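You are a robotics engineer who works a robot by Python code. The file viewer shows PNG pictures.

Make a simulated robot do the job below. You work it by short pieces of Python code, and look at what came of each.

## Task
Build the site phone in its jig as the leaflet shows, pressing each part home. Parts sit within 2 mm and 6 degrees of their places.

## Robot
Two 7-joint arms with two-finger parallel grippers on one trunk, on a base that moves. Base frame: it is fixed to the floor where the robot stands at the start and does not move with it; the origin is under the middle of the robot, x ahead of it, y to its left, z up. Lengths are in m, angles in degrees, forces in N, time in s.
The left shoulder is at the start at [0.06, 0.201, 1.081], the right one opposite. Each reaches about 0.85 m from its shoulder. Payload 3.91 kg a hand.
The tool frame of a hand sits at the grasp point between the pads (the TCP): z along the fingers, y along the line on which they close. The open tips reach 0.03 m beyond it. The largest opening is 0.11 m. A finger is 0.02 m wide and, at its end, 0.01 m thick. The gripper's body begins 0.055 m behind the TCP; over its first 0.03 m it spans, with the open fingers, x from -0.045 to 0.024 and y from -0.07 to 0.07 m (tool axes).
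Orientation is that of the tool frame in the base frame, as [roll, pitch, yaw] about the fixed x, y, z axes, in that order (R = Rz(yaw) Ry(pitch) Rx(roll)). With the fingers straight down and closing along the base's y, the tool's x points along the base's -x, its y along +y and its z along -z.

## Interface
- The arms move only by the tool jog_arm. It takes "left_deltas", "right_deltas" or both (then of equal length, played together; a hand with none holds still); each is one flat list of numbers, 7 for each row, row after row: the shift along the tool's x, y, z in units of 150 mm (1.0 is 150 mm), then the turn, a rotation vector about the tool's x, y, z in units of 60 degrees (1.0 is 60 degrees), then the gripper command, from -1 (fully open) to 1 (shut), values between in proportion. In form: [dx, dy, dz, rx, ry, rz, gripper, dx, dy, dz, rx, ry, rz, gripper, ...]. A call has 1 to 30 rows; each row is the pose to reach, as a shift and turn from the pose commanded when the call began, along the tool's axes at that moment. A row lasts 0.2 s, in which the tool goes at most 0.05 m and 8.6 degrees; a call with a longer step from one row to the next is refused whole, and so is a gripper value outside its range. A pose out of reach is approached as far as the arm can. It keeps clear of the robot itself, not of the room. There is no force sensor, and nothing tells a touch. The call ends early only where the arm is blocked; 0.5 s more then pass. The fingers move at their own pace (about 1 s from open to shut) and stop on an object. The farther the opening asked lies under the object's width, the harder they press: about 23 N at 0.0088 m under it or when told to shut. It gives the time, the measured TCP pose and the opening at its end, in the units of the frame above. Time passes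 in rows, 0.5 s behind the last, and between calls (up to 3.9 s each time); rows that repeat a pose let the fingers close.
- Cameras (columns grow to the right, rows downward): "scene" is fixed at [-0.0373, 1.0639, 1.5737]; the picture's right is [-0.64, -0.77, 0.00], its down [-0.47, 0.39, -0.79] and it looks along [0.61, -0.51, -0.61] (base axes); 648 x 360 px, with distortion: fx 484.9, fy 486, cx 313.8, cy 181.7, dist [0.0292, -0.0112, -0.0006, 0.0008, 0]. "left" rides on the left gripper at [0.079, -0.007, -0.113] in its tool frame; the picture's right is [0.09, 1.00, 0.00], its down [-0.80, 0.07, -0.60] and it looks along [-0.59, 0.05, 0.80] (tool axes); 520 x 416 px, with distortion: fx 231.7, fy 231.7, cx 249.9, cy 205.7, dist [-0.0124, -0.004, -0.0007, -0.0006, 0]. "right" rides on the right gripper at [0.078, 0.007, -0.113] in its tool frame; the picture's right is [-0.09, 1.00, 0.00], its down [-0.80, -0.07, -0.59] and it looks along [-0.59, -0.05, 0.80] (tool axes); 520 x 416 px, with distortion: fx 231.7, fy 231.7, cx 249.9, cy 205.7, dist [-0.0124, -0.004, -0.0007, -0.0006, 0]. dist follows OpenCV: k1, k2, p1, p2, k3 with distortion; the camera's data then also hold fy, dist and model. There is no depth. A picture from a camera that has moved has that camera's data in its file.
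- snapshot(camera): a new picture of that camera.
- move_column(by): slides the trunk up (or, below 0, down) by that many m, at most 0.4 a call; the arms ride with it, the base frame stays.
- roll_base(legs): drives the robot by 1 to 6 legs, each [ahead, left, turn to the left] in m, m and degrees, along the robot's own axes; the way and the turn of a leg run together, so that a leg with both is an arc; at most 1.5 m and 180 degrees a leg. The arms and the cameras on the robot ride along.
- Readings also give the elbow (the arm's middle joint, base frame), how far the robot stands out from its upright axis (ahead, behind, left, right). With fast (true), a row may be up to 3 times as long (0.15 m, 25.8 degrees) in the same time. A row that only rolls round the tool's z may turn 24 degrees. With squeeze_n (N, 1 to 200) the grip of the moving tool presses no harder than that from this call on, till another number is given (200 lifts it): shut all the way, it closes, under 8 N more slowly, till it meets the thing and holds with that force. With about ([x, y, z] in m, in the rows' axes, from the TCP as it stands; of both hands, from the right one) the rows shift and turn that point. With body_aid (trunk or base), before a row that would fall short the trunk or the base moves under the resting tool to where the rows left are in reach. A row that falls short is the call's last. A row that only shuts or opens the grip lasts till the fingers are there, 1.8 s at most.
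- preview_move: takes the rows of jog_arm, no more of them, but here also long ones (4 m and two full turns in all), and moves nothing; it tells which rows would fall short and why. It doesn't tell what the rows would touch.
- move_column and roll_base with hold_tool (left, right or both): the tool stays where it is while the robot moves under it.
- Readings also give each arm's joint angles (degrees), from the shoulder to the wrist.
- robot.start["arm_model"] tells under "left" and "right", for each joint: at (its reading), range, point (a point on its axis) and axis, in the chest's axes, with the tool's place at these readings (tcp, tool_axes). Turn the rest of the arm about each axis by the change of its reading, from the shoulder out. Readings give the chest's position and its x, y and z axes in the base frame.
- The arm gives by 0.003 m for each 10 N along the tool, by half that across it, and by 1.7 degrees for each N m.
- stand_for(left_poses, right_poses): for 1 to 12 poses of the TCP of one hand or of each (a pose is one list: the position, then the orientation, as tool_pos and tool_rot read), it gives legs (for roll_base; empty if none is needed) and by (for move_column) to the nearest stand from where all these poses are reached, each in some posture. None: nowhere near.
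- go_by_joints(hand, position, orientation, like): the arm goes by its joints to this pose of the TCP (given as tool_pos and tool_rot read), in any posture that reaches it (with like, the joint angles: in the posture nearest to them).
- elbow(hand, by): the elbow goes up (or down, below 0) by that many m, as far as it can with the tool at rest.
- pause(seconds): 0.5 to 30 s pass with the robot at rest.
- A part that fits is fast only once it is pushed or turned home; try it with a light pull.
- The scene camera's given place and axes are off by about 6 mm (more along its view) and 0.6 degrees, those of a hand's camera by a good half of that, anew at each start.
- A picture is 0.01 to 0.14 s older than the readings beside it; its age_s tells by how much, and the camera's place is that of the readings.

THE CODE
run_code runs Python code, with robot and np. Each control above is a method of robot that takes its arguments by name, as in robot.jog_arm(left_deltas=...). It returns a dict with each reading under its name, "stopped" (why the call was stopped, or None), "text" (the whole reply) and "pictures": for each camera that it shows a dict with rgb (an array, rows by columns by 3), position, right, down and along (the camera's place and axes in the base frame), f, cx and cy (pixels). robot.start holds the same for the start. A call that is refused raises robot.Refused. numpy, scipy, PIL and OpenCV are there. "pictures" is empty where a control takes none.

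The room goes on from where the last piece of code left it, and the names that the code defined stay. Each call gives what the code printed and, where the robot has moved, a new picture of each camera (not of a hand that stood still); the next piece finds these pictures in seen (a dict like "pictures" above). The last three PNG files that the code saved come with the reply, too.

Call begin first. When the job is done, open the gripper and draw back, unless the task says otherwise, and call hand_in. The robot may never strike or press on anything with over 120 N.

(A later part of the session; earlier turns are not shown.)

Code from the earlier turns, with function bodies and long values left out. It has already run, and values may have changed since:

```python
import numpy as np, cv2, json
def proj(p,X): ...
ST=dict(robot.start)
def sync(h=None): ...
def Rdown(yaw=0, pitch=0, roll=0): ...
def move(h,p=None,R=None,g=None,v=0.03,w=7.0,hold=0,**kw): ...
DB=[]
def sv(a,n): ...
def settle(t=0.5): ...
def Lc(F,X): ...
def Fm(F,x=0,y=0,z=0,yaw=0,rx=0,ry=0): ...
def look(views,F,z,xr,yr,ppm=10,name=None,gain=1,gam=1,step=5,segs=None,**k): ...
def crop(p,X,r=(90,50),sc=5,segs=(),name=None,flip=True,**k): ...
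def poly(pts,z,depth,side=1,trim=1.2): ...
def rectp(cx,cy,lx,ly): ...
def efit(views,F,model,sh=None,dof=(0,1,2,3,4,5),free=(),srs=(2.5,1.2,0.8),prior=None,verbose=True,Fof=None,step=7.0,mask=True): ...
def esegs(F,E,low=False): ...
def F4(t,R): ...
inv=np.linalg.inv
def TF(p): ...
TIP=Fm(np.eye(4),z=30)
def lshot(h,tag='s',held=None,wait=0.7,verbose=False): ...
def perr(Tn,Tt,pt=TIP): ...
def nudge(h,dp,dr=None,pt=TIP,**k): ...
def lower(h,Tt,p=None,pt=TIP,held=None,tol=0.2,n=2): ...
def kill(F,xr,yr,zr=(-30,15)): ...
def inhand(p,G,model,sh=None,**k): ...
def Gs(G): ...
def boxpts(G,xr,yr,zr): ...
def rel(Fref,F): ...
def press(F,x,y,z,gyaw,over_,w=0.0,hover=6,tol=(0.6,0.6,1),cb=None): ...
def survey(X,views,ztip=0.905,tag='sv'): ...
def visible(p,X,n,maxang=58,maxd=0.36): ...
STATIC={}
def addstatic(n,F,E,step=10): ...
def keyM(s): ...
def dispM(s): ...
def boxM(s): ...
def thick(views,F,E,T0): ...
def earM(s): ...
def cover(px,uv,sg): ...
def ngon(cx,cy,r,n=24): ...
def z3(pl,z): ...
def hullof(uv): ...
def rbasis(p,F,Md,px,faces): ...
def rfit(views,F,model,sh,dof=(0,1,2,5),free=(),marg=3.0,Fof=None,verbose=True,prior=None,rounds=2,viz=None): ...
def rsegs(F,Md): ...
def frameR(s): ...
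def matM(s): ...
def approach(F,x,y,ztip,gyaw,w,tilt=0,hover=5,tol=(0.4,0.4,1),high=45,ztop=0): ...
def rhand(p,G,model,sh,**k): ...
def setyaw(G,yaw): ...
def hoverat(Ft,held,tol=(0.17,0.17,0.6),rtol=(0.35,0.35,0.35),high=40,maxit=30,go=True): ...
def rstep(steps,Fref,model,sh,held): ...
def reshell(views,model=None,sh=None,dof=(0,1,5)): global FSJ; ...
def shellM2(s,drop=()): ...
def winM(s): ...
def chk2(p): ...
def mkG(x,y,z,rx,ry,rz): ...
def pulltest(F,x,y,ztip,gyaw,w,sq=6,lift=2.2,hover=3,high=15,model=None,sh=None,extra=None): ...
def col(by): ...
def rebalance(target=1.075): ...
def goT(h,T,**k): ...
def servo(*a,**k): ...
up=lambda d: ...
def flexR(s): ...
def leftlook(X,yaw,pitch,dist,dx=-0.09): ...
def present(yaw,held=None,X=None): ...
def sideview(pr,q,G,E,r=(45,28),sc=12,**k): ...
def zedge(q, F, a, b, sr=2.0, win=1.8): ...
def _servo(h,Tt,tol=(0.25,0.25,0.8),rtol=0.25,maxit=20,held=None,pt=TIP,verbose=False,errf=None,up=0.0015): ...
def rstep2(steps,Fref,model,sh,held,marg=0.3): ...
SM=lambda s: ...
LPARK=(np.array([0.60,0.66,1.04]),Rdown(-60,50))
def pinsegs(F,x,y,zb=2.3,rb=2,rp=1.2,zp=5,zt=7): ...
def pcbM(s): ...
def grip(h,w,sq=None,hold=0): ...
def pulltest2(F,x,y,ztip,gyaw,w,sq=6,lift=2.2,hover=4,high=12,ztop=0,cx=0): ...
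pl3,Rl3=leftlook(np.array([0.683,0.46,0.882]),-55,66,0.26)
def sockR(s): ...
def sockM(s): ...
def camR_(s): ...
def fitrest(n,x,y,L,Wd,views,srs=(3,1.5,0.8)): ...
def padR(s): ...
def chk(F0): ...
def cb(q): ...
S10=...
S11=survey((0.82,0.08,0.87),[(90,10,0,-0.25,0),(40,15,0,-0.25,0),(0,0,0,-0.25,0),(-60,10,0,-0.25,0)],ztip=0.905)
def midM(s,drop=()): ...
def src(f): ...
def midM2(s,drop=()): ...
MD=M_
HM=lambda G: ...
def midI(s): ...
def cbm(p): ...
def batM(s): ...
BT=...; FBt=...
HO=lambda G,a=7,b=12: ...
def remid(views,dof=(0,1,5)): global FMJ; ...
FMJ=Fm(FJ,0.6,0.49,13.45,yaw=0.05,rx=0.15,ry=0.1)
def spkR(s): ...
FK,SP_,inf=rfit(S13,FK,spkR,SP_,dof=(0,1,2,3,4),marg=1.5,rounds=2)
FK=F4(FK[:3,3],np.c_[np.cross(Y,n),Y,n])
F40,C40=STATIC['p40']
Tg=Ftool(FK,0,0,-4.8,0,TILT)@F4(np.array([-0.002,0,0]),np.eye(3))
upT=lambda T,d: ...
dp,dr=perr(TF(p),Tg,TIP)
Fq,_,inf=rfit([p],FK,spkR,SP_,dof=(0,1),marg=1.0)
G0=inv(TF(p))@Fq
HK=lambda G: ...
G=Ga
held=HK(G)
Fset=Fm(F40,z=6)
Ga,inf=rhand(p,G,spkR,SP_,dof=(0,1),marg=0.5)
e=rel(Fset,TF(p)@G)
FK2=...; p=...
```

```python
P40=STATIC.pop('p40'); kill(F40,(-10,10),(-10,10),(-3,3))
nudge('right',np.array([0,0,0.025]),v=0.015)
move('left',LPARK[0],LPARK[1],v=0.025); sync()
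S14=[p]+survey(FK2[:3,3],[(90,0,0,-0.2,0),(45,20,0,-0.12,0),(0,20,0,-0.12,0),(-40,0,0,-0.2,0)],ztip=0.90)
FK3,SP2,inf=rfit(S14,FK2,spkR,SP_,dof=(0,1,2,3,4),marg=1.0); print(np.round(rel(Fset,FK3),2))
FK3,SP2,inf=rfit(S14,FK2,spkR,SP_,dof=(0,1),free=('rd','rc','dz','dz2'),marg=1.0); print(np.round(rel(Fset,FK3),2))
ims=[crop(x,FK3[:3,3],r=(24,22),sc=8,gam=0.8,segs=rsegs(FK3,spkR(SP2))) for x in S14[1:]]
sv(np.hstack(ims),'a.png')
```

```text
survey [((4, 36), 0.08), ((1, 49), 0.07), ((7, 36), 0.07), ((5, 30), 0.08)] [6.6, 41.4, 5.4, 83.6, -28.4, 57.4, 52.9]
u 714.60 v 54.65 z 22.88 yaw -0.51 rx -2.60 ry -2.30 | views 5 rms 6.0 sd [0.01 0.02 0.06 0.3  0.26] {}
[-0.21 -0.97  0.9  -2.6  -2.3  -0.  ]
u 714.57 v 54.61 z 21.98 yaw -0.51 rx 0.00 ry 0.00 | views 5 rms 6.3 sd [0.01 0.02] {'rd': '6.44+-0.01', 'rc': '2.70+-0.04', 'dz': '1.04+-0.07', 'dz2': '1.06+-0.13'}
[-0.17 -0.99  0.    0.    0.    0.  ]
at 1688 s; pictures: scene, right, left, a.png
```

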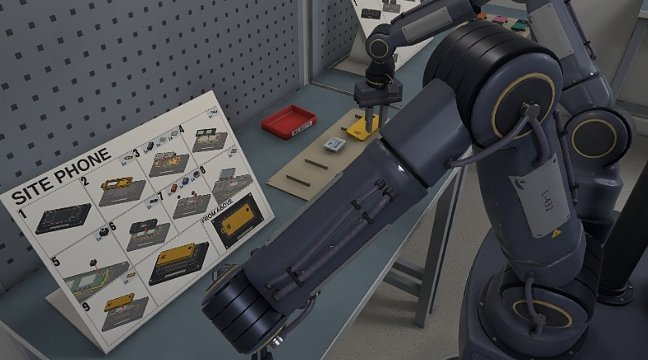

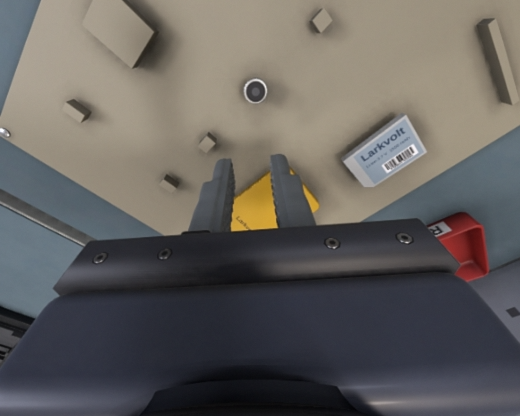

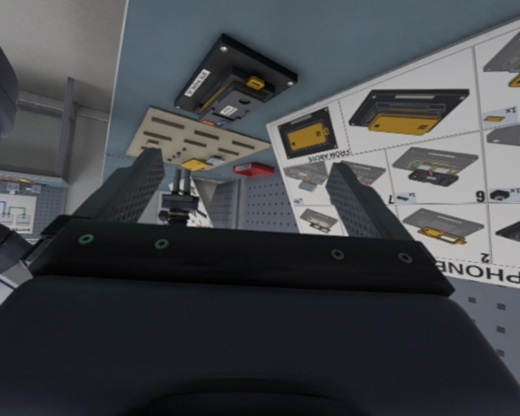

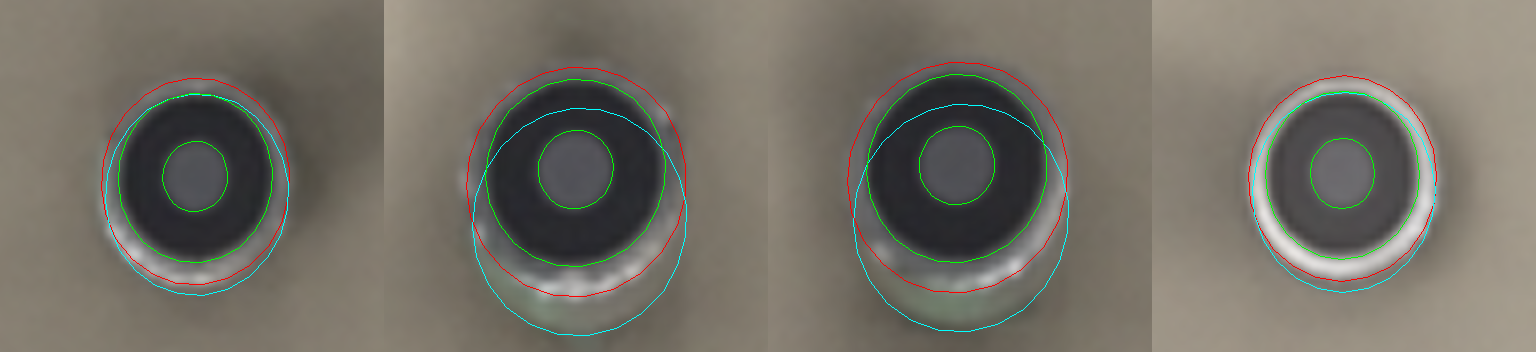

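```python
SP_=SP2; FK3=Fm(FK3,yaw=-90+0.5)
p,Tg,ok=approach(FK3,0,0,-3.1,0,0.024,hover=4.5,ztop=1,tol=(0.35,0.25,1),high=15)
Fq,_,inf=rfit([p],FK3,spkR,SP_,dof=(0,1),marg=1.0); print(np.round(rel(FK3,Fq),2))
p=lower('right',Tg,p)
dp,dr=perr(TF(p),Tg,TIP)
if abs(dp[1])>0.0004: p,ok=servo('right',Tg,tol=(0.7,0.3,0.4),rtol=0.5,maxit=14)
Fq,_,inf=rfit([p],FK3,spkR,SP_,dof=(0,1),marg=1.0); G0=inv(TF(p))@Fq; print(Gs(G0))
print(grip('right',0.0,7))
p=lshot('right',held=HK(G0)); Ga,inf=rhand(p,G0,spkR,SP_,dof=(0,1),marg=0.5); print('closed',np.round(rel(G0,Ga),2))
col(0.01); nudge('right',np.array([0,0,0.03]),v=0.012)
p=lshot('right',held=HK(G0)); Ga,inf=rhand(p,G0,spkR,SP_,dof=(0,1),marg=0.5); print('lifted',np.round(rel(G0,Ga),2),p['w'])
Gb,inf=rhand(p,G0,spkR,SP_,dof=(0,1,4),marg=0.5); print('lifted',np.round(rel(G0,Gb),2),p['w'])
crop(p,(TF(p)@Ga)[:3,3],r=(50,35),sc=10,segs=rsegs(TF(p)@Ga,spkR(SP_)),name='a.png',gam=0.8);
```

```text
servo True its 2 n (0, 46) med 0.04 first [ 0.2   1.21  1.88  0.24 -0.04  0.13] last [-0.3  -0.15 -0.46  0.24 -0.05  0.13] sd 
servo True its 3 n (0, 43) med 0.05 first [-0.59  0.04 -0.76  0.25 -0.03  0.12] last [-0.3  -0.17  0.73  0.26 -0.02  0.11] sd 
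u 714.50 v 54.55 z 21.98 yaw -90.01 rx 0.00 ry 0.00 | views 1 rms 4.5 sd [0.05 0.05] {}
[0.07 0.05 0.   0.   0.   0.  ]
lowered: err [-0.65  0.01  0.01] [ 0.24 -0.04  0.12] n (0, 41)
u 714.38 v 54.49 z 21.98 yaw -90.01 rx 0.00 ry 0.00 | views 1 rms 4.6 sd [0.06 0.05] {}
in tool: [ 0.85 -0.11 26.89] rot [-0.24 -0.04 -0.12]
0.015
u 714.40 v 54.78 z 21.78 yaw -90.02 rx -0.13 ry 0.15 | views 1 rms 5.1 sd [0.06 0.06] {}
closed [-0.19 -0.31  0.    0.    0.    0.  ]
u 713.65 v 54.36 z 61.94 yaw -90.03 rx -0.13 ry 0.12 | views 1 rms 5.8 sd [0.06 0.07] {}
lifted [-0.25 -0.27 -0.    0.    0.   -0.  ] 0.015
u 713.97 v 54.33 z 61.94 yaw -90.01 rx -0.13 ry -6.96 | views 1 rms 5.4 sd [0.06 0.07 1.04] {}
lifted [-0.57 -0.24  0.    0.   -7.08 -0.  ] 0.015
at 1707 s; pictures: scene, right, a.png
```

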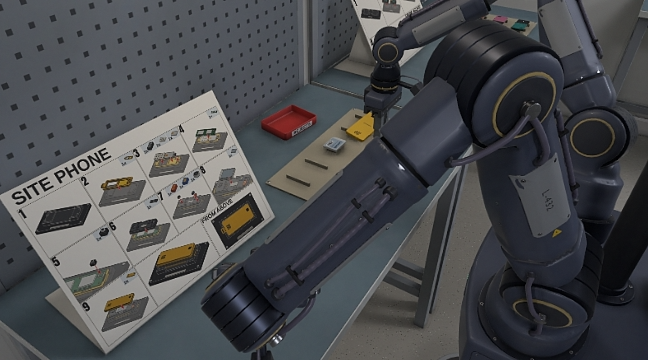

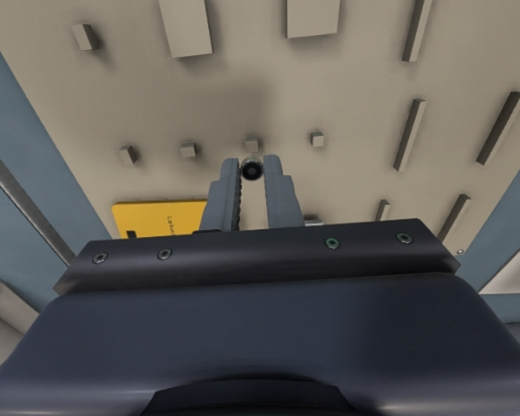

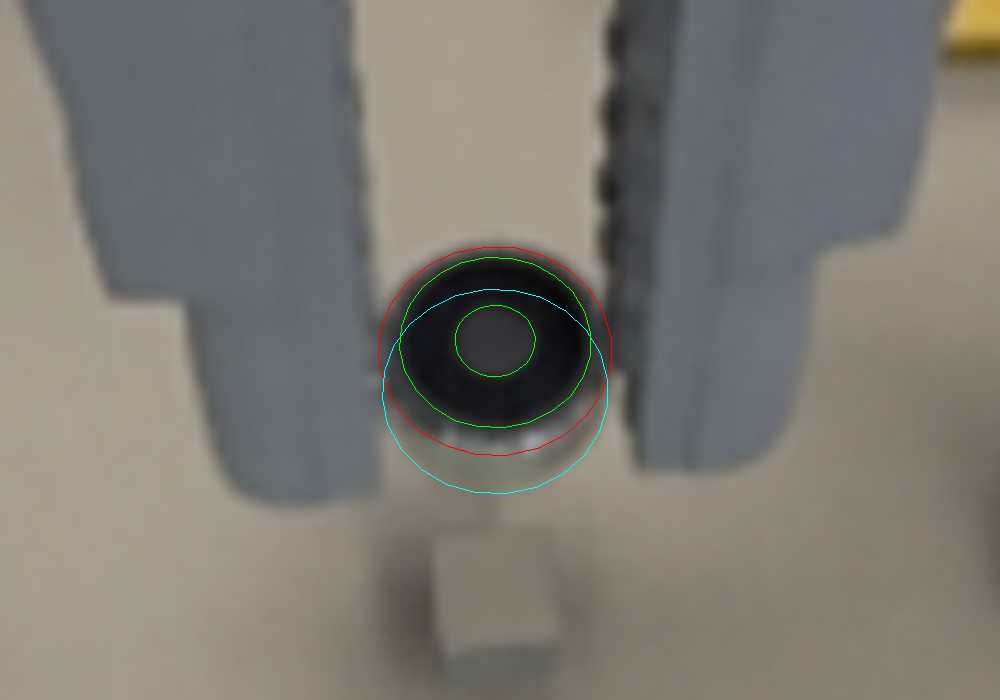

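```python
STATIC['p40']=P40
rr=[x for x in DB if x['cam']=='right'][-3:]
t=[crop(x,(TF(x)@G0)[:3,3],r=(18,18),sc=11,gam=0.6) for x in rr]
for x in rr:
    Gb,inf=rhand(x,G0,spkR,SP_,dof=(0,1,4),marg=0.5,verbose=False); print(np.round(rel(G0,Gb),2))
G=Fm(G0,-0.2,-0.15); held=HK(G)
move('right',[0.68,0.25,0.98],Rdown(0),v=0.025); rebalance()
move('left',pl3,Rl3,v=0.025); sync()
out=[]
for yw in (30,120):
    goT('right',F4(np.array([0.66,0.43,0.945]),Rdown(yw)),v=0.02); p=lshot('right',held=held); q=lshot('left',wait=0)
    out.append(crop(q,(TF(p)@G)[:3,3],r=(27,18),sc=11,gam=0.6)); out.append(crop(q,(TF(p)@G)[:3,3],r=(27,18),sc=11,gam=0.6,segs=rsegs(TF(p)@G,spkR(SP_))))
sv(np.vstack([np.hstack(t),np.hstack(out[:2]),np.hstack(out[2:])]),'a.png')
```

```text
[-0.01 -0.   -0.   -0.    0.41 -0.  ]
[-0.19 -0.31  0.    0.    0.77  0.  ]
[-0.57 -0.24  0.    0.   -7.08 -0.  ]
at 1718 s; pictures: scene, right, left, a.png
```

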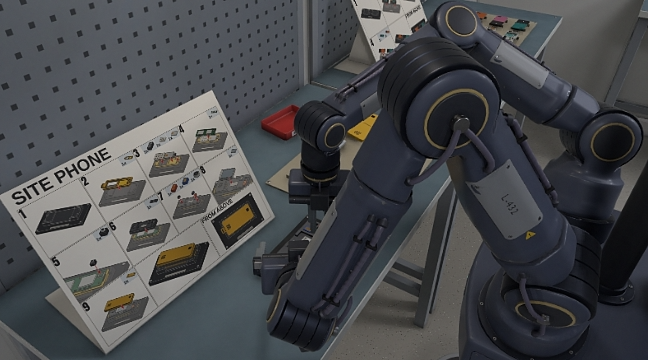

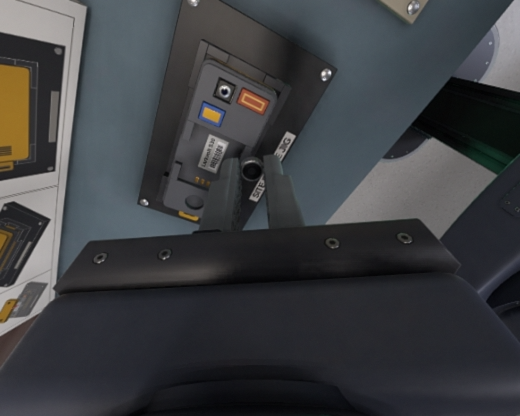

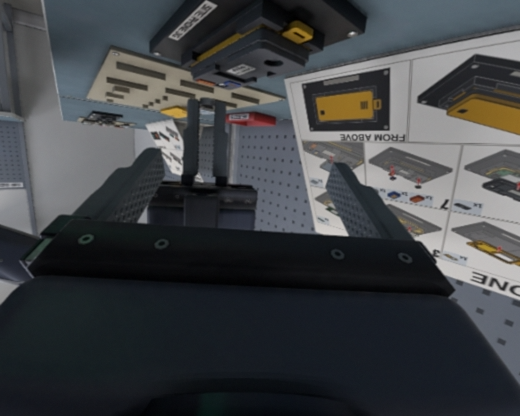

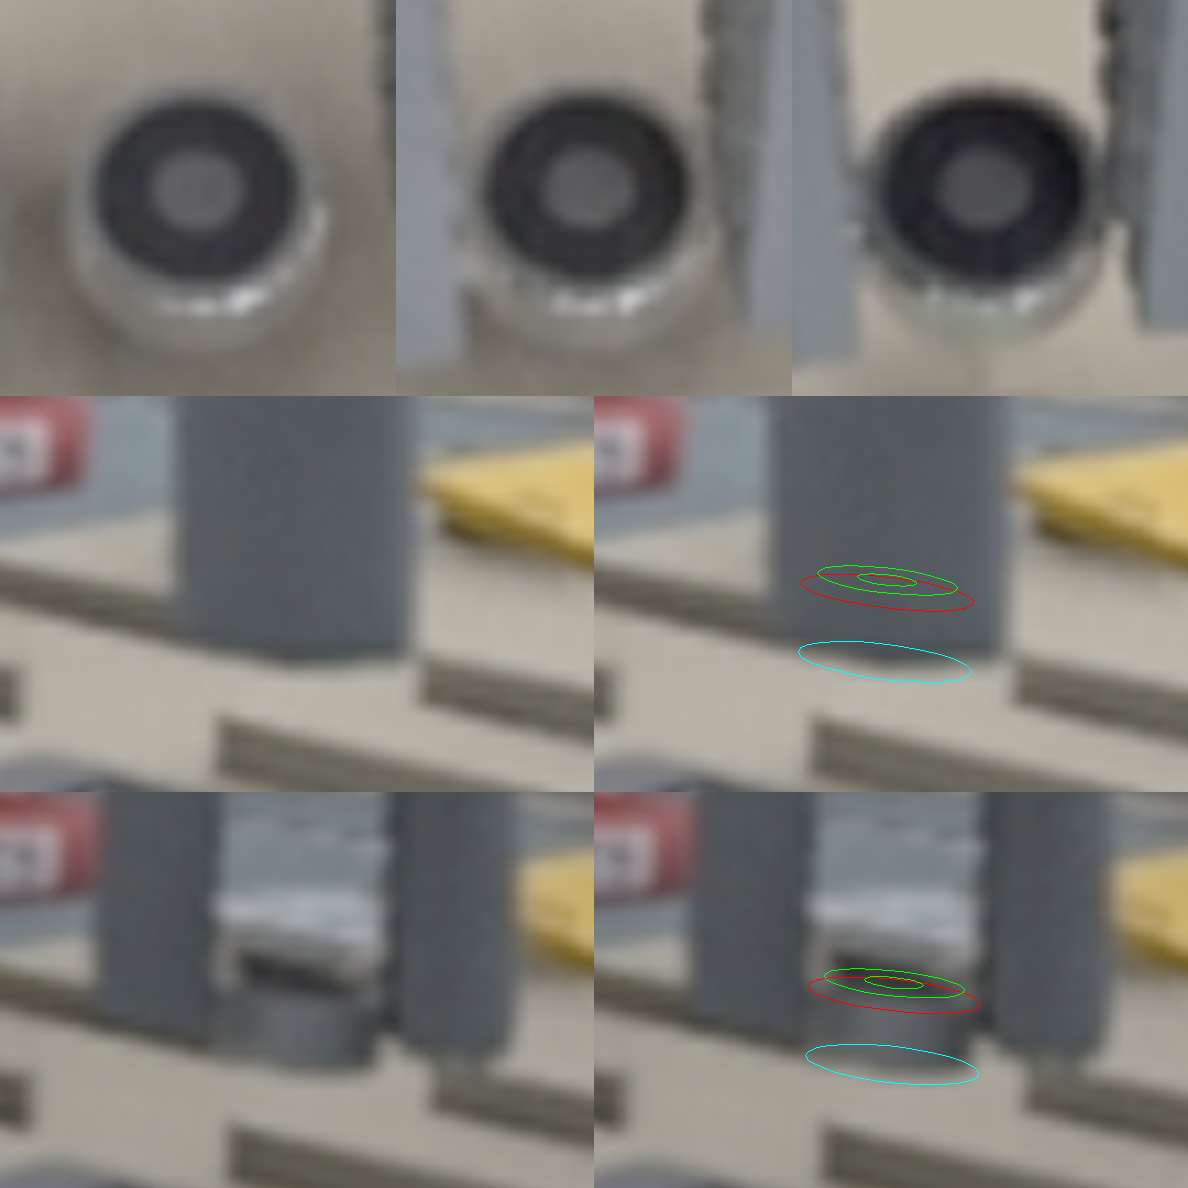

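```python
G=Fm(G0,-0.03,-0.15,0.35); held=HK(G)
move('left',LPARK[0],LPARK[1],v=0.025); sync()
goT('right',Fm(FMJ,-20,0,6+30)@inv(G),v=0.02); rebalance(); VV=[lshot('right',held=held)]
goT('right',Fm(FMJ,-47,0,6+15)@inv(G),v=0.02); VV.append(lshot('right',held=held)); remid(VV)
Fpk=Fm(FMJ,-47.1,0.03)
p,ok=hoverat(Fm(Fpk,z=6+1.8),held,tol=(0.17,0.17,0.6),rtol=(0.4,0.4,1.0),high=10,maxit=45)
e=rel(Fpk,TF(p)@G); print(np.round(e,2))
Ga,inf=rhand(p,G,spkR,SP_,dof=(0,1),marg=0.5); print('slip',np.round(rel(G,Ga),2))
a=crop(p,(TF(p)@G)[:3,3],r=(50,40),sc=10,segs=rsegs(TF(p)@G,spkR(SP_))+esegs(FMJ,midM2(MD)),gam=0.6,name='a.png')
```

```text
mid in jig [ 0.09  0.45 13.45  0.15  0.1  -0.01] n 98 med 0.14
servo True its 0 n (23, 70) med 0.09 first [-0.7   0.47 -0.33  0.04 -0.19 -0.34] last [-0.7   0.47 -0.33  0.04 -0.19 -0.34] sd 
servo True its 29 n (22, 70) med 0.10 first [-0.36  1.31 -0.62  0.   -0.21 -0.35] last [-0.07  0.04 -0.53  0.01 -0.18 -0.34] sd [0.58 0.59 0.51 0.01 0.01 0.01]
[ 0.04  0.07  8.33 -0.18 -0.01  0.33]
u 683.84 v 496.70 z 46.32 yaw -0.17 rx -0.03 ry 0.09 | views 1 rms 6.3 sd [0.07 0.07] {}
slip [ 0.03 -0.12  0.   -0.    0.    0.  ]
at 1767 s; pictures: scene, right, left, a.png
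```

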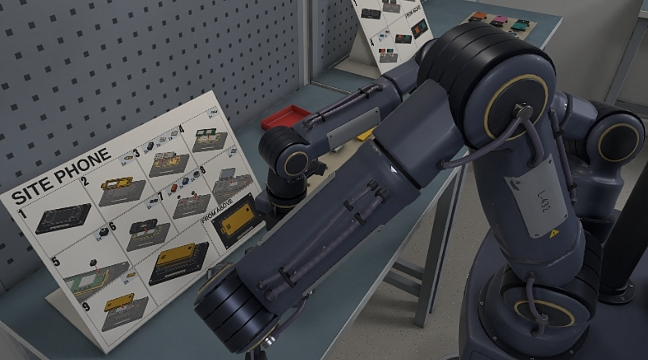

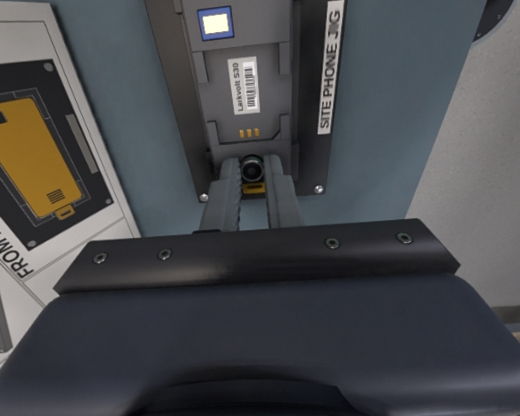

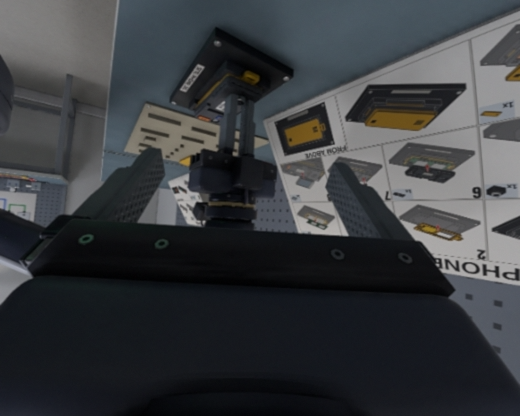

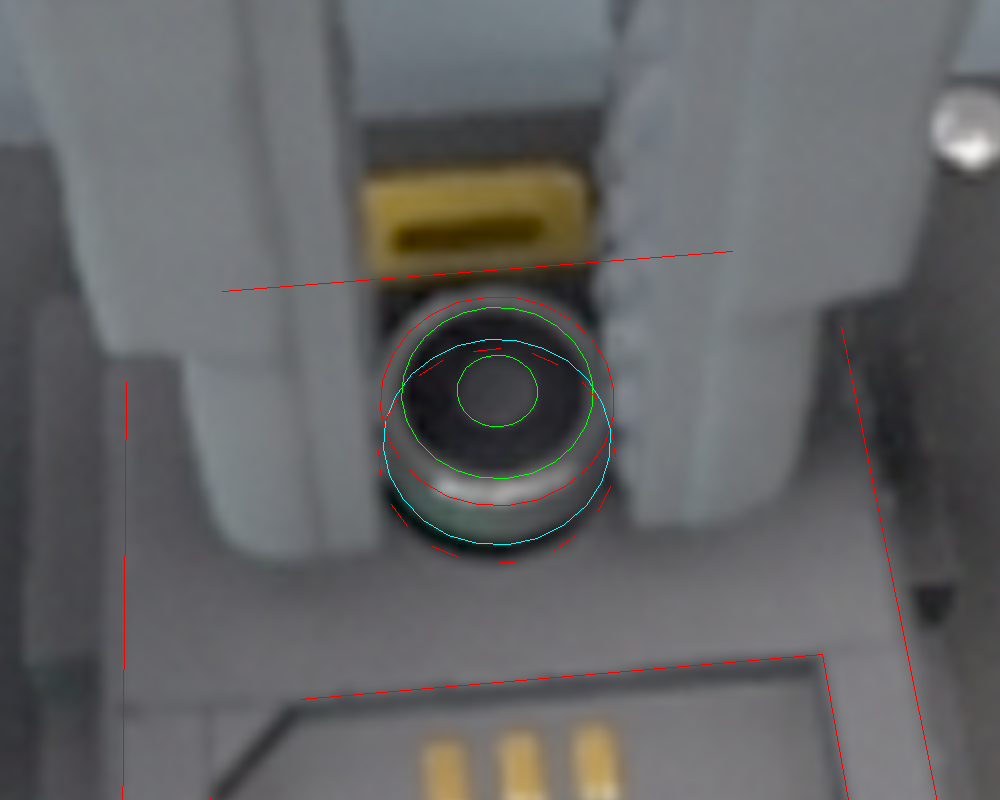

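```python
p0=p
p=rstep2([e[2]-4.3],Fpk,spkR,SP_,held,marg=0.5)
sv(np.hstack([crop(x,(TF(x)@G)[:3,3],r=(24,24),sc=12,gam=0.55) for x in (p0,p)]),'a.png')
```

```text
down 4.0 [-0.48  0.44  3.87 -0.21  0.02  0.31] n (21, 73) w 0.015 slip [ 0.08 -0.11]
at 1769 s; pictures: scene, right, left, a.png
```

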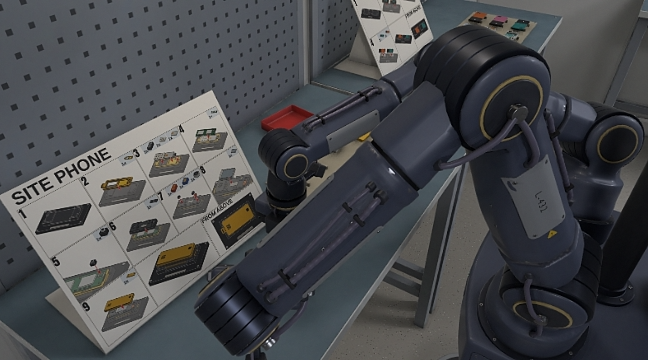

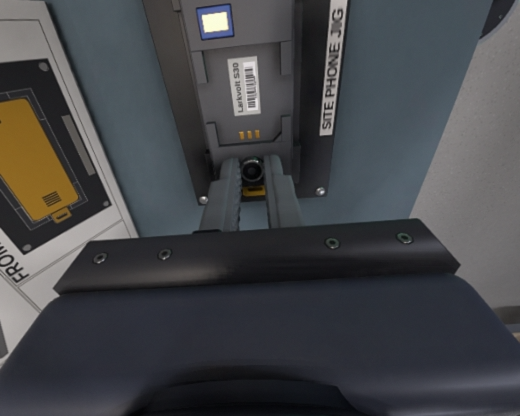

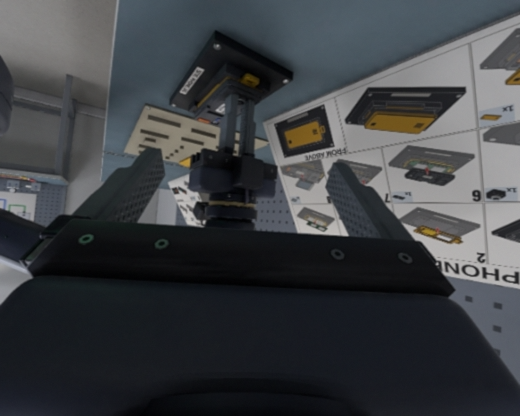

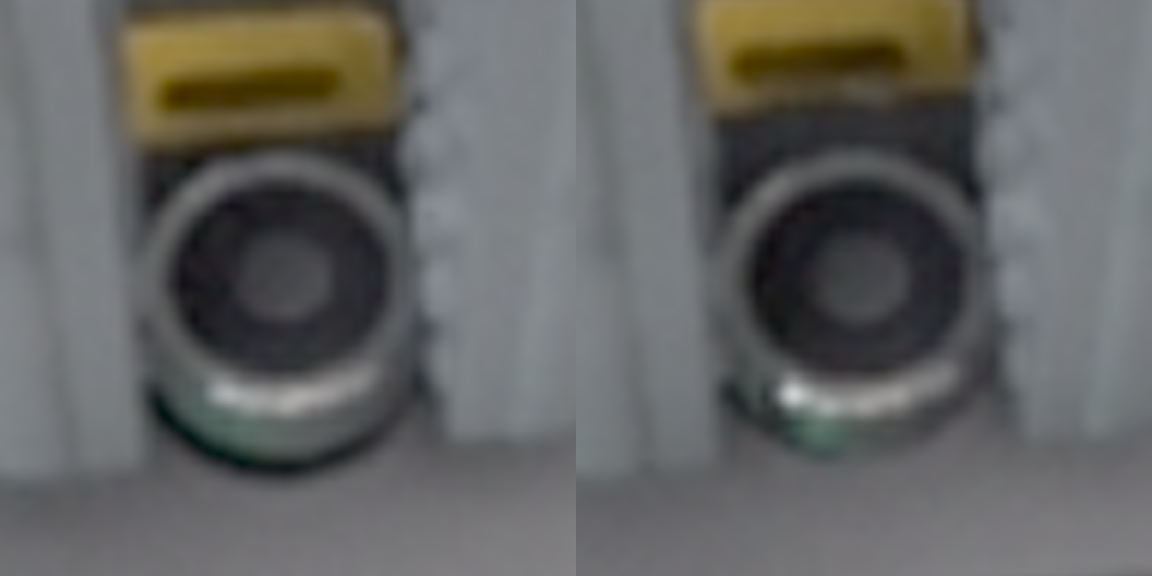

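```python
p=rstep2([0.6],Fpk,spkR,SP_,held,marg=0.5)
print(grip('right',0.023)); col(0.012); DROP=['or','blue','spk']
nudge('right',np.array([0,0,0.012]),v=0.012,g=0.06); settle(1.0); p2=lshot('right'); q=lshot('left',wait=0)
remid([p2])
FKJ,_,inf=rfit([p2],Fm(FMJ,-47.1,0,1.5),spkR,SP_,dof=(0,1),marg=0.5); print(np.round(rel(FMJ,FKJ),2))
a=crop(p2,FKJ[:3,3],r=(50,30),sc=10,gam=0.7)
b=crop(q,FKJ[:3,3],r=(50,25),sc=10,gam=0.6)
sv(np.vstack([a,b]),'a.png')
```

```text
down 0.6 [-0.49  0.44  3.93 -0.22  0.03  0.31] n (21, 73) w 0.015 slip [ 0.07 -0.1 ]
0.0232
mid in jig [-0.21  0.53 13.45  0.15  0.1   0.06] n 52 med 0.20
u 683.51 v 497.07 z 39.48 yaw -0.44 rx 0.15 ry 0.10 | views 1 rms 6.1 sd [0.04 0.04] {}
[-47.1   -0.41   1.5    0.     0.     0.  ]
at 1775 s; pictures: scene, right, left, a.png
```

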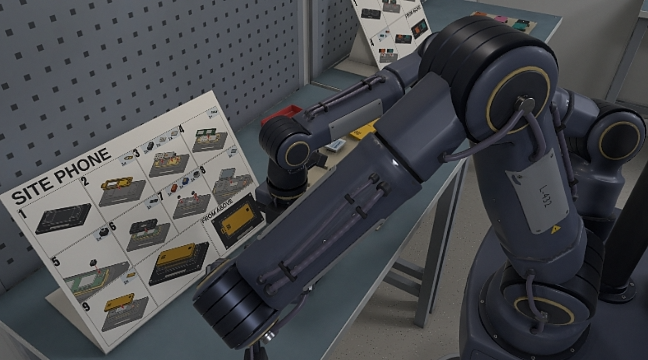

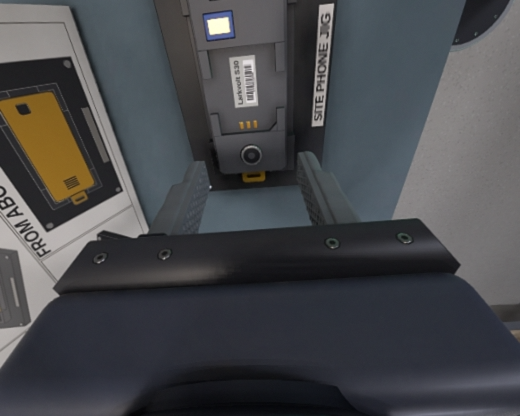

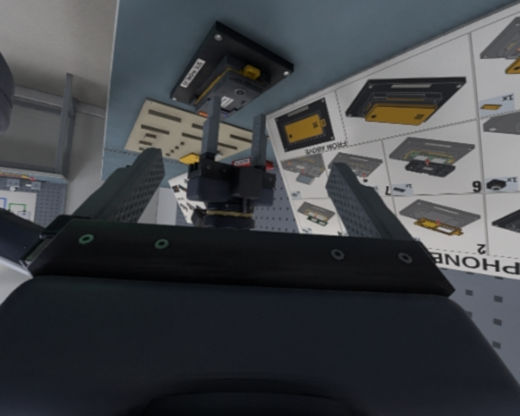

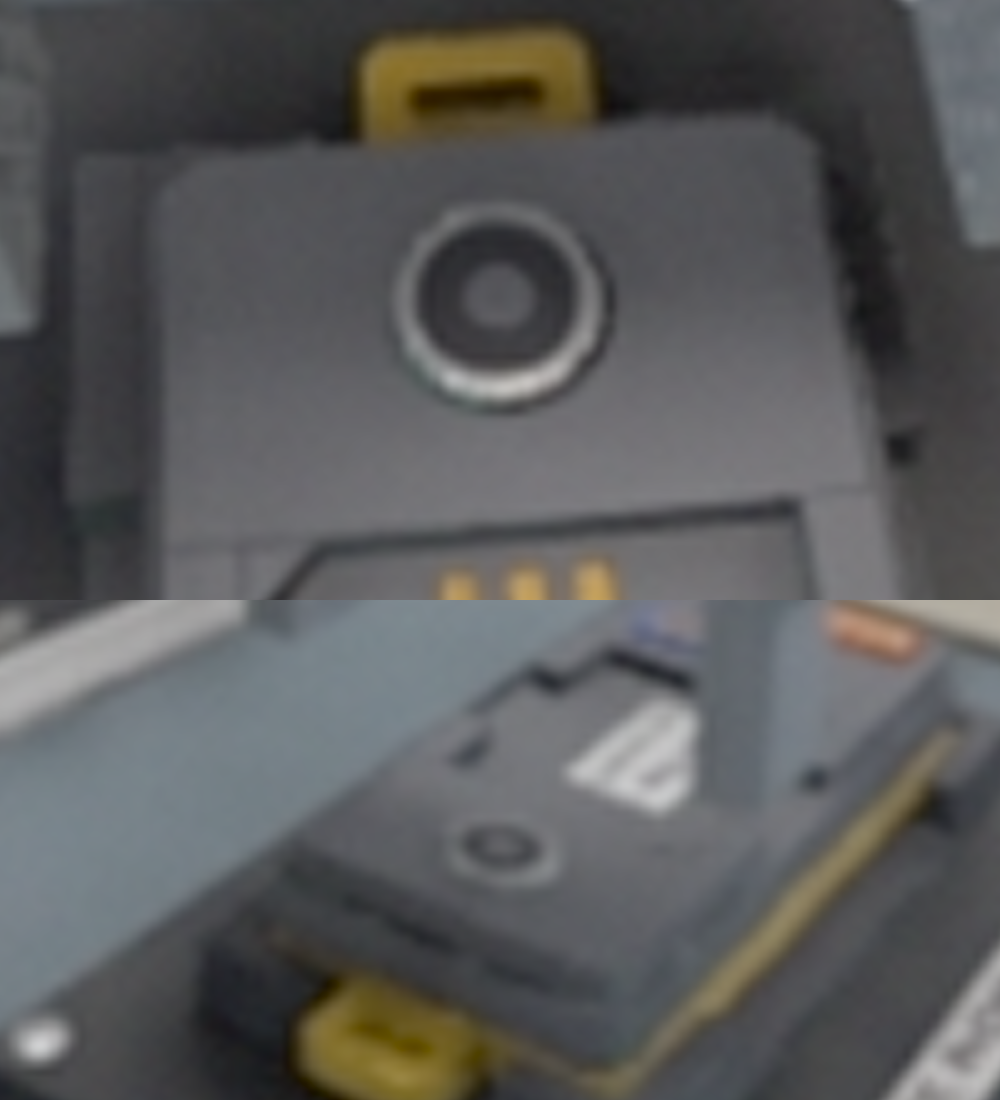

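```python
move('right',g=0.0,squeeze_n=20,hold=3); settle(1.0)
p=press(FMJ,-47.1,-0.1,1.5-0.4,0,[0.5,3,7,12])
col(0.012); nudge('right',np.array([0,0,0.012]),v=0.012,g=0.07); settle(1.0); p2=lshot('right')
remid([p2])
FKJ,_,inf=rfit([p2],Fm(FMJ,-47.1,0,1.5),spkR,SP_,dof=(0,1),marg=0.5); print(np.round(rel(FMJ,FKJ),2))
# refit the battery with its label
BT.update(l0=-18,l1=24,lw=36,bx=7.5,by=-10.3,bl=26.3,bw=10.3,T=6.2,dz=0.15)
vv=[x for x in S11+S10+S14 if x.get('rgb') is not None and visible(x,FBt[:3,3],FBt[:3,2],55,0.24) and 0<proj(x,FBt[:3,3])[1]<215]
FBt,BT,inf=efit(vv,FBt,batM,BT,free=('L','Wd','c','l0','l1','lw','dz','bx','by','bl','bw'),srs=(0.8,0.6))
a=look(vv,FBt,0,(-32,32),(-26,26),ppm=14,step=5,gam=0.8,segs=[[e[0],e[1]] for e in batM(BT)],name='a.png'); print(thick(vv,FBt,batM(BT),6.2))
```

```text
servo True its 1 n (23, 77) med 0.15 first [ 1.45  0.19 -1.54  0.06 -0.26 -0.13] last [ 0.32 -0.33 -0.84  0.04 -0.25 -0.13] sd 
 aim 0.5 under: tip [-47.97   0.18   1.44] force ~3 N n (23, 75) tilt [-0.21  0.11 -0.12]
 aim 3.0 under: tip [-47.98   0.13   1.42] force ~11 N n (23, 76) tilt [-0.12  0.02 -0.12]
 aim 7.0 under: tip [-48.03   0.16   1.33] force ~24 N n (23, 76) tilt [-0.06 -0.1  -0.08]
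 aim 12.0 under: tip [-48.12   0.27   0.97] force ~40 N n (22, 77) tilt [ 0.   -0.23 -0.03]
mid in jig [-0.36  0.67 13.45  0.15  0.1  -0.1 ] n 50 med 0.11
u 683.95 v 497.07 z 39.49 yaw -0.60 rx 0.15 ry 0.10 | views 1 rms 6.3 sd [0.04 0.03] {}
[-46.94  -0.23   1.5    0.     0.     0.  ]
u 820.93 v 93.61 z 22.62 yaw 179.57 rx -0.28 ry 0.05 | n 423 med 0.11 sd [0.01 0.01 0.02 0.07 0.04 0.03] {'L': '51.76+-0.02', 'Wd': '39.74+-0.03', 'c': '6.09+-0.05', 'l0': '-17.95+-0.02', 'l1': '24.03+-0.02', 'lw': '35.76+-0.04', 'dz': '0.19+-0.03', 'bx': '7.39+-0.12', 'by': '-20.65+-0.04', 'bl': '26.62+-0.23', 'bw': '-10.00+-0.08'}
(array([5.63, 5.8 , 5.94]), 47)
at 1792 s; pictures: scene, right, left, a.png
```

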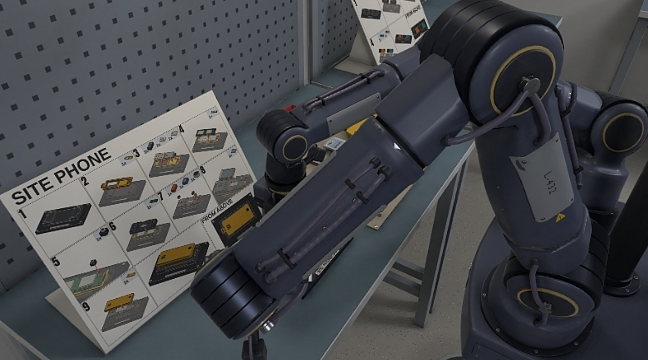

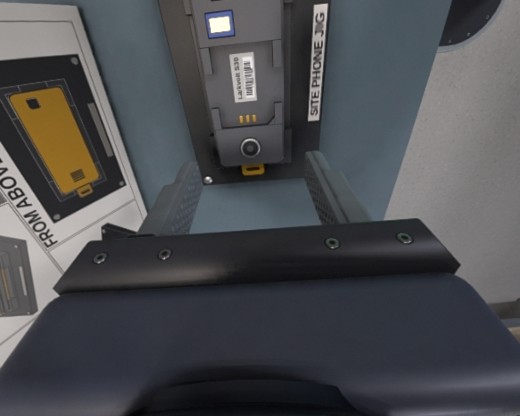

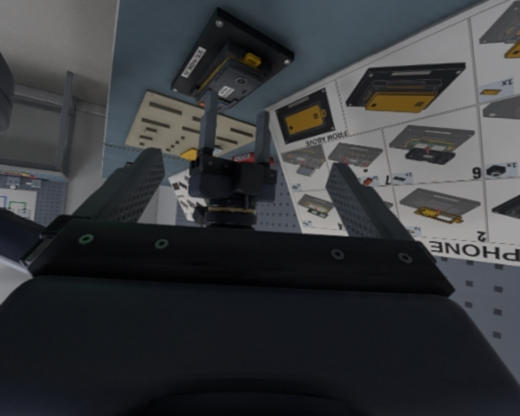

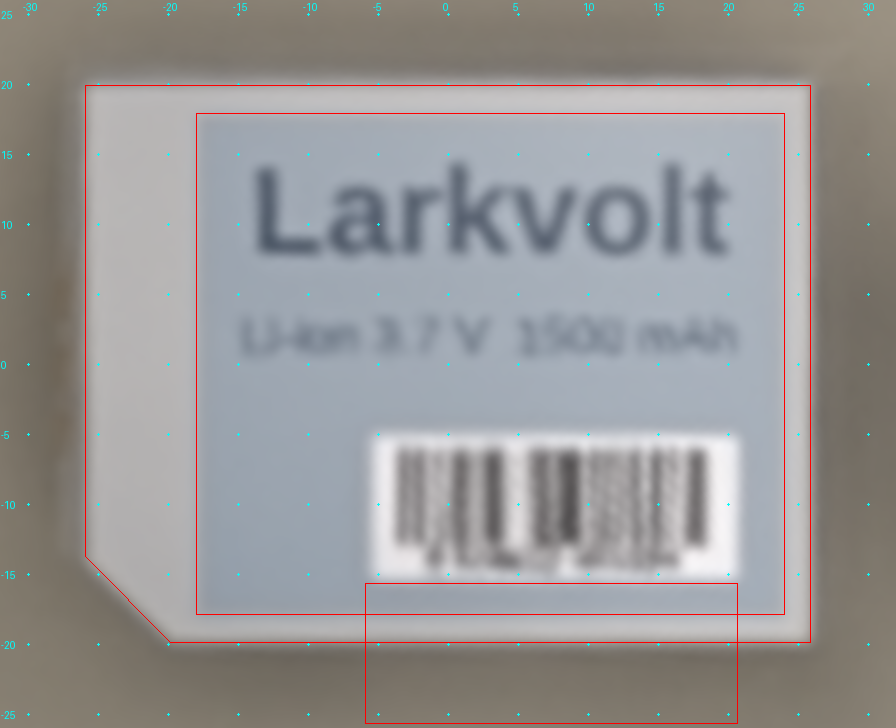

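```python
def batM(s):
    l,w,c=s['L']/2,s['Wd']/2,s['c']
    return poly([(-l+c,-w),(l,-w),(l,w),(-l,w),(-l,-w+c)],0,s['T'],1,trim=1.2)+poly(rectp((s['l0']+s['l1'])/2,0,s['l1']-s['l0'],s['lw']),s['dz'],0,1)
FBt,BT,inf=efit(vv,FBt,batM,BT,free=('L','Wd','c','l0','l1','lw','dz'),srs=(0.8,)); BT['T']=6.0
addstatic('bat',FBt,batM(BT))
nudge('right',np.array([0,0,0.03]),v=0.02)
move('right',[0.70,0.30,0.99],Rdown(0),v=0.025,g=0.052); move('right',[0.79,0.12,0.98],Rdown(-85),v=0.025); rebalance()
p,Tg,ok=approach(FBt,0,0,-4.0,0,0.052,hover=4,ztop=0,tol=(0.3,0.3,1),high=20)
p=lower('right',Tg,p)
dp,dr=perr(TF(p),Tg,TIP)
if max(abs(dp[:2]))>0.00035: p,ok=servo('right',Tg,tol=(0.4,0.25,0.6),rtol=0.4,maxit=16)
Fq,_,inf=efit([p],FBt,batM,BT,dof=(0,1,5),srs=(1.0,0.8)); G0=inv(TF(p))@Fq; print(Gs(G0))
Gb0,inf=inhand(p,G0,batM,BT,srs=(1.0,0.8)); print('bias',np.round(rel(G0,Gb0),2))
crop(p,FBt[:3,3],r=(80,55),sc=7,segs=esegs(Fq,batM(BT)),name='a.png',gam=0.8);
```

```text
u 820.93 v 93.61 z 22.62 yaw 179.59 rx -0.36 ry 0.04 | n 355 med 0.10 sd [0.01 0.01 0.02 0.07 0.04 0.03] {'L': '51.76+-0.02', 'Wd': '39.72+-0.03', 'c': '6.10+-0.05', 'l0': '-17.95+-0.02', 'l1': '24.02+-0.03', 'lw': '35.74+-0.04', 'dz': '0.20+-0.03'}
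servo True its 1 n (4, 54) med 0.26 first [ 0.64  1.23 -1.66  0.27 -0.11 -0.04] last [-0.27 -0.43  0.62  0.28 -0.18 -0.09] sd 
servo False its 14 n (4, 60) med 0.10 first [-0.59 -1.12  1.69  0.27 -0.1  -0.05] last [ 0.72 -0.77 -1.16  0.05  0.22 -0.03] sd [0.71 0.55 0.74 0.09 0.13 0.01]
lowered: err [ 0.69 -0.42  0.19] [ 0.04  0.22 -0.05] n (4, 56)
servo False its 16 n (4, 56) med 0.11 first [ 0.7  -0.39  0.2   0.04  0.23 -0.04] last [-0.1  -0.02 -0.75  0.04  0.23 -0.05] sd [0.5  0.52 0.51 0.02 0.01 0.01]
u 820.94 v 93.65 z 22.62 yaw 179.62 rx -0.36 ry 0.04 | n 41 med 0.12 sd [0.02 0.02 0.07] {}
in tool: [ 0.02 -0.08 26.75] rot [0.23 0.03 0.03]
u 820.94 v 93.65 z 22.62 yaw 179.61 rx -0.38 ry -0.06 | n 41 med 0.11 sd [0.07 0.02 0.13 0.27 0.14 0.08] {}
bias [-0.    0.    0.   -0.03 -0.09 -0.  ]
at 1852 s; pictures: scene, right, left, a.png
```

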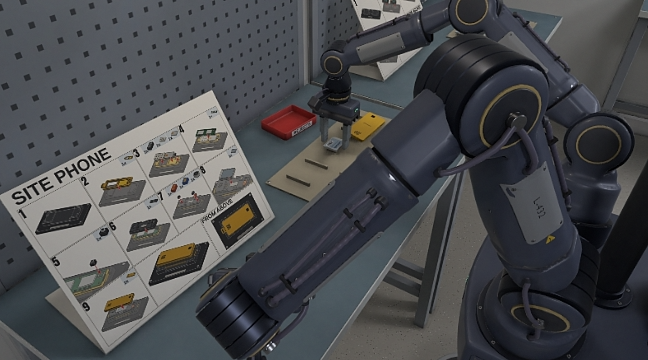

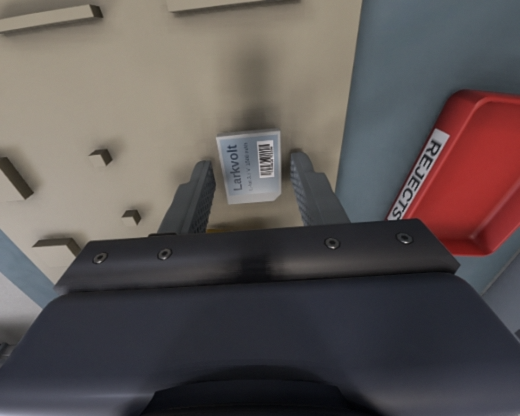

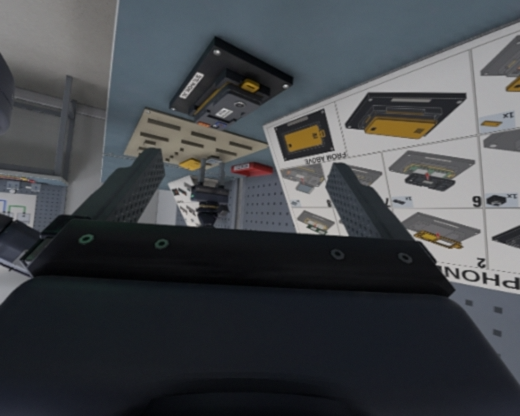

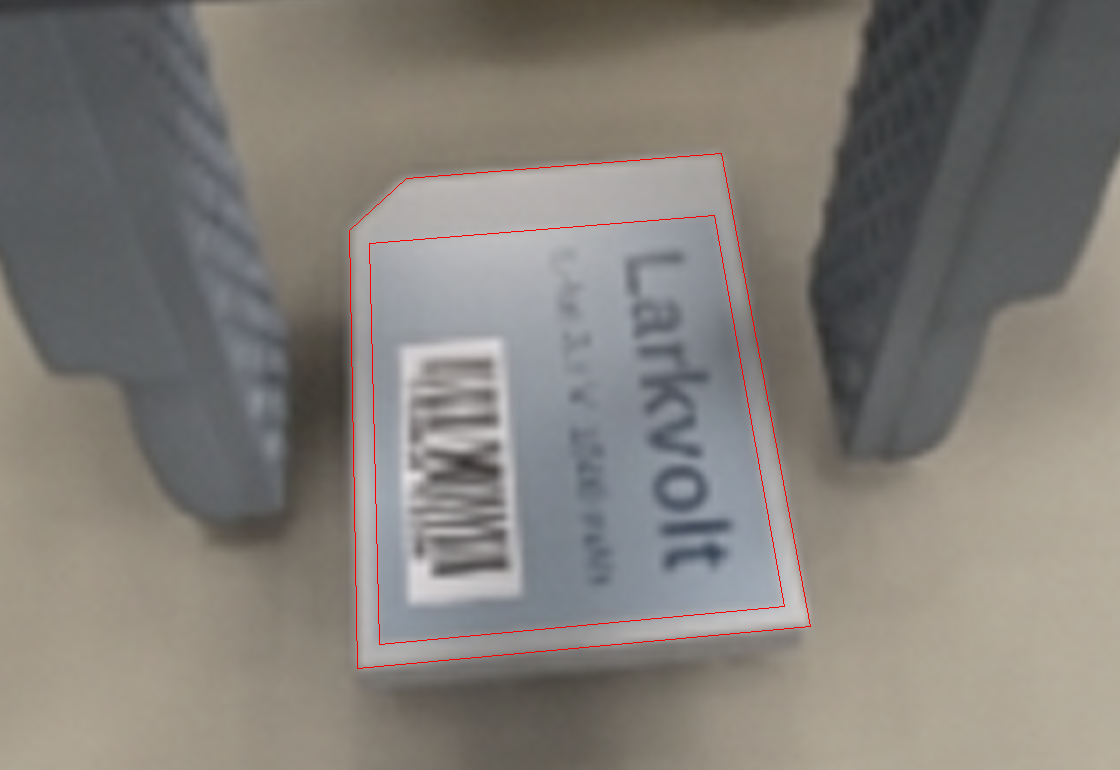

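```python
STATIC.pop('bat',None); print('killed',kill(FBt,(-30,30),(-24,24),(-7.5,5)))
HB=lambda G:[boxpts(G,(-28,28),(-22,22),(-7.5,1))]
print(grip('right',0.0,14))
p=lshot('right',held=HB(G0)); Ga,inf=inhand(p,G0,batM,BT,srs=(1.2,0.8)); print('closed',np.round(rel(Gb0,Ga),2))
col(0.012); nudge('right',np.array([0,0,0.04]),v=0.012)
p=lshot('right',held=HB(G0)); Ga,inf=inhand(p,G0,batM,BT,srs=(1.2,0.8)); print('lifted',np.round(rel(Gb0,Ga),2),p['w'])
crop(p,(TF(p)@Ga)[:3,3],r=(80,55),sc=7,segs=esegs(TF(p)@Ga,batM(BT)),name='a.png',gam=0.8);
```

```text
killed 4
0.0393
u 821.55 v 93.83 z 22.64 yaw 179.86 rx -0.21 ry 0.01 | n 29 med 0.11 sd [0.11 0.04 0.22 0.28 0.2  0.1 ] {}
closed [ 0.13 -0.14  0.47 -0.08 -0.05  0.23]
u 820.99 v 93.99 z 74.56 yaw 179.84 rx -0.32 ry -0.07 | n 29 med 0.08 sd [0.15 0.06 0.3  0.32 0.27 0.11] {}
lifted [ 0.1  -0.14  0.54 -0.19 -0.13  0.18] 0.0393
at 1858 s; pictures: scene, right, left, a.png
```

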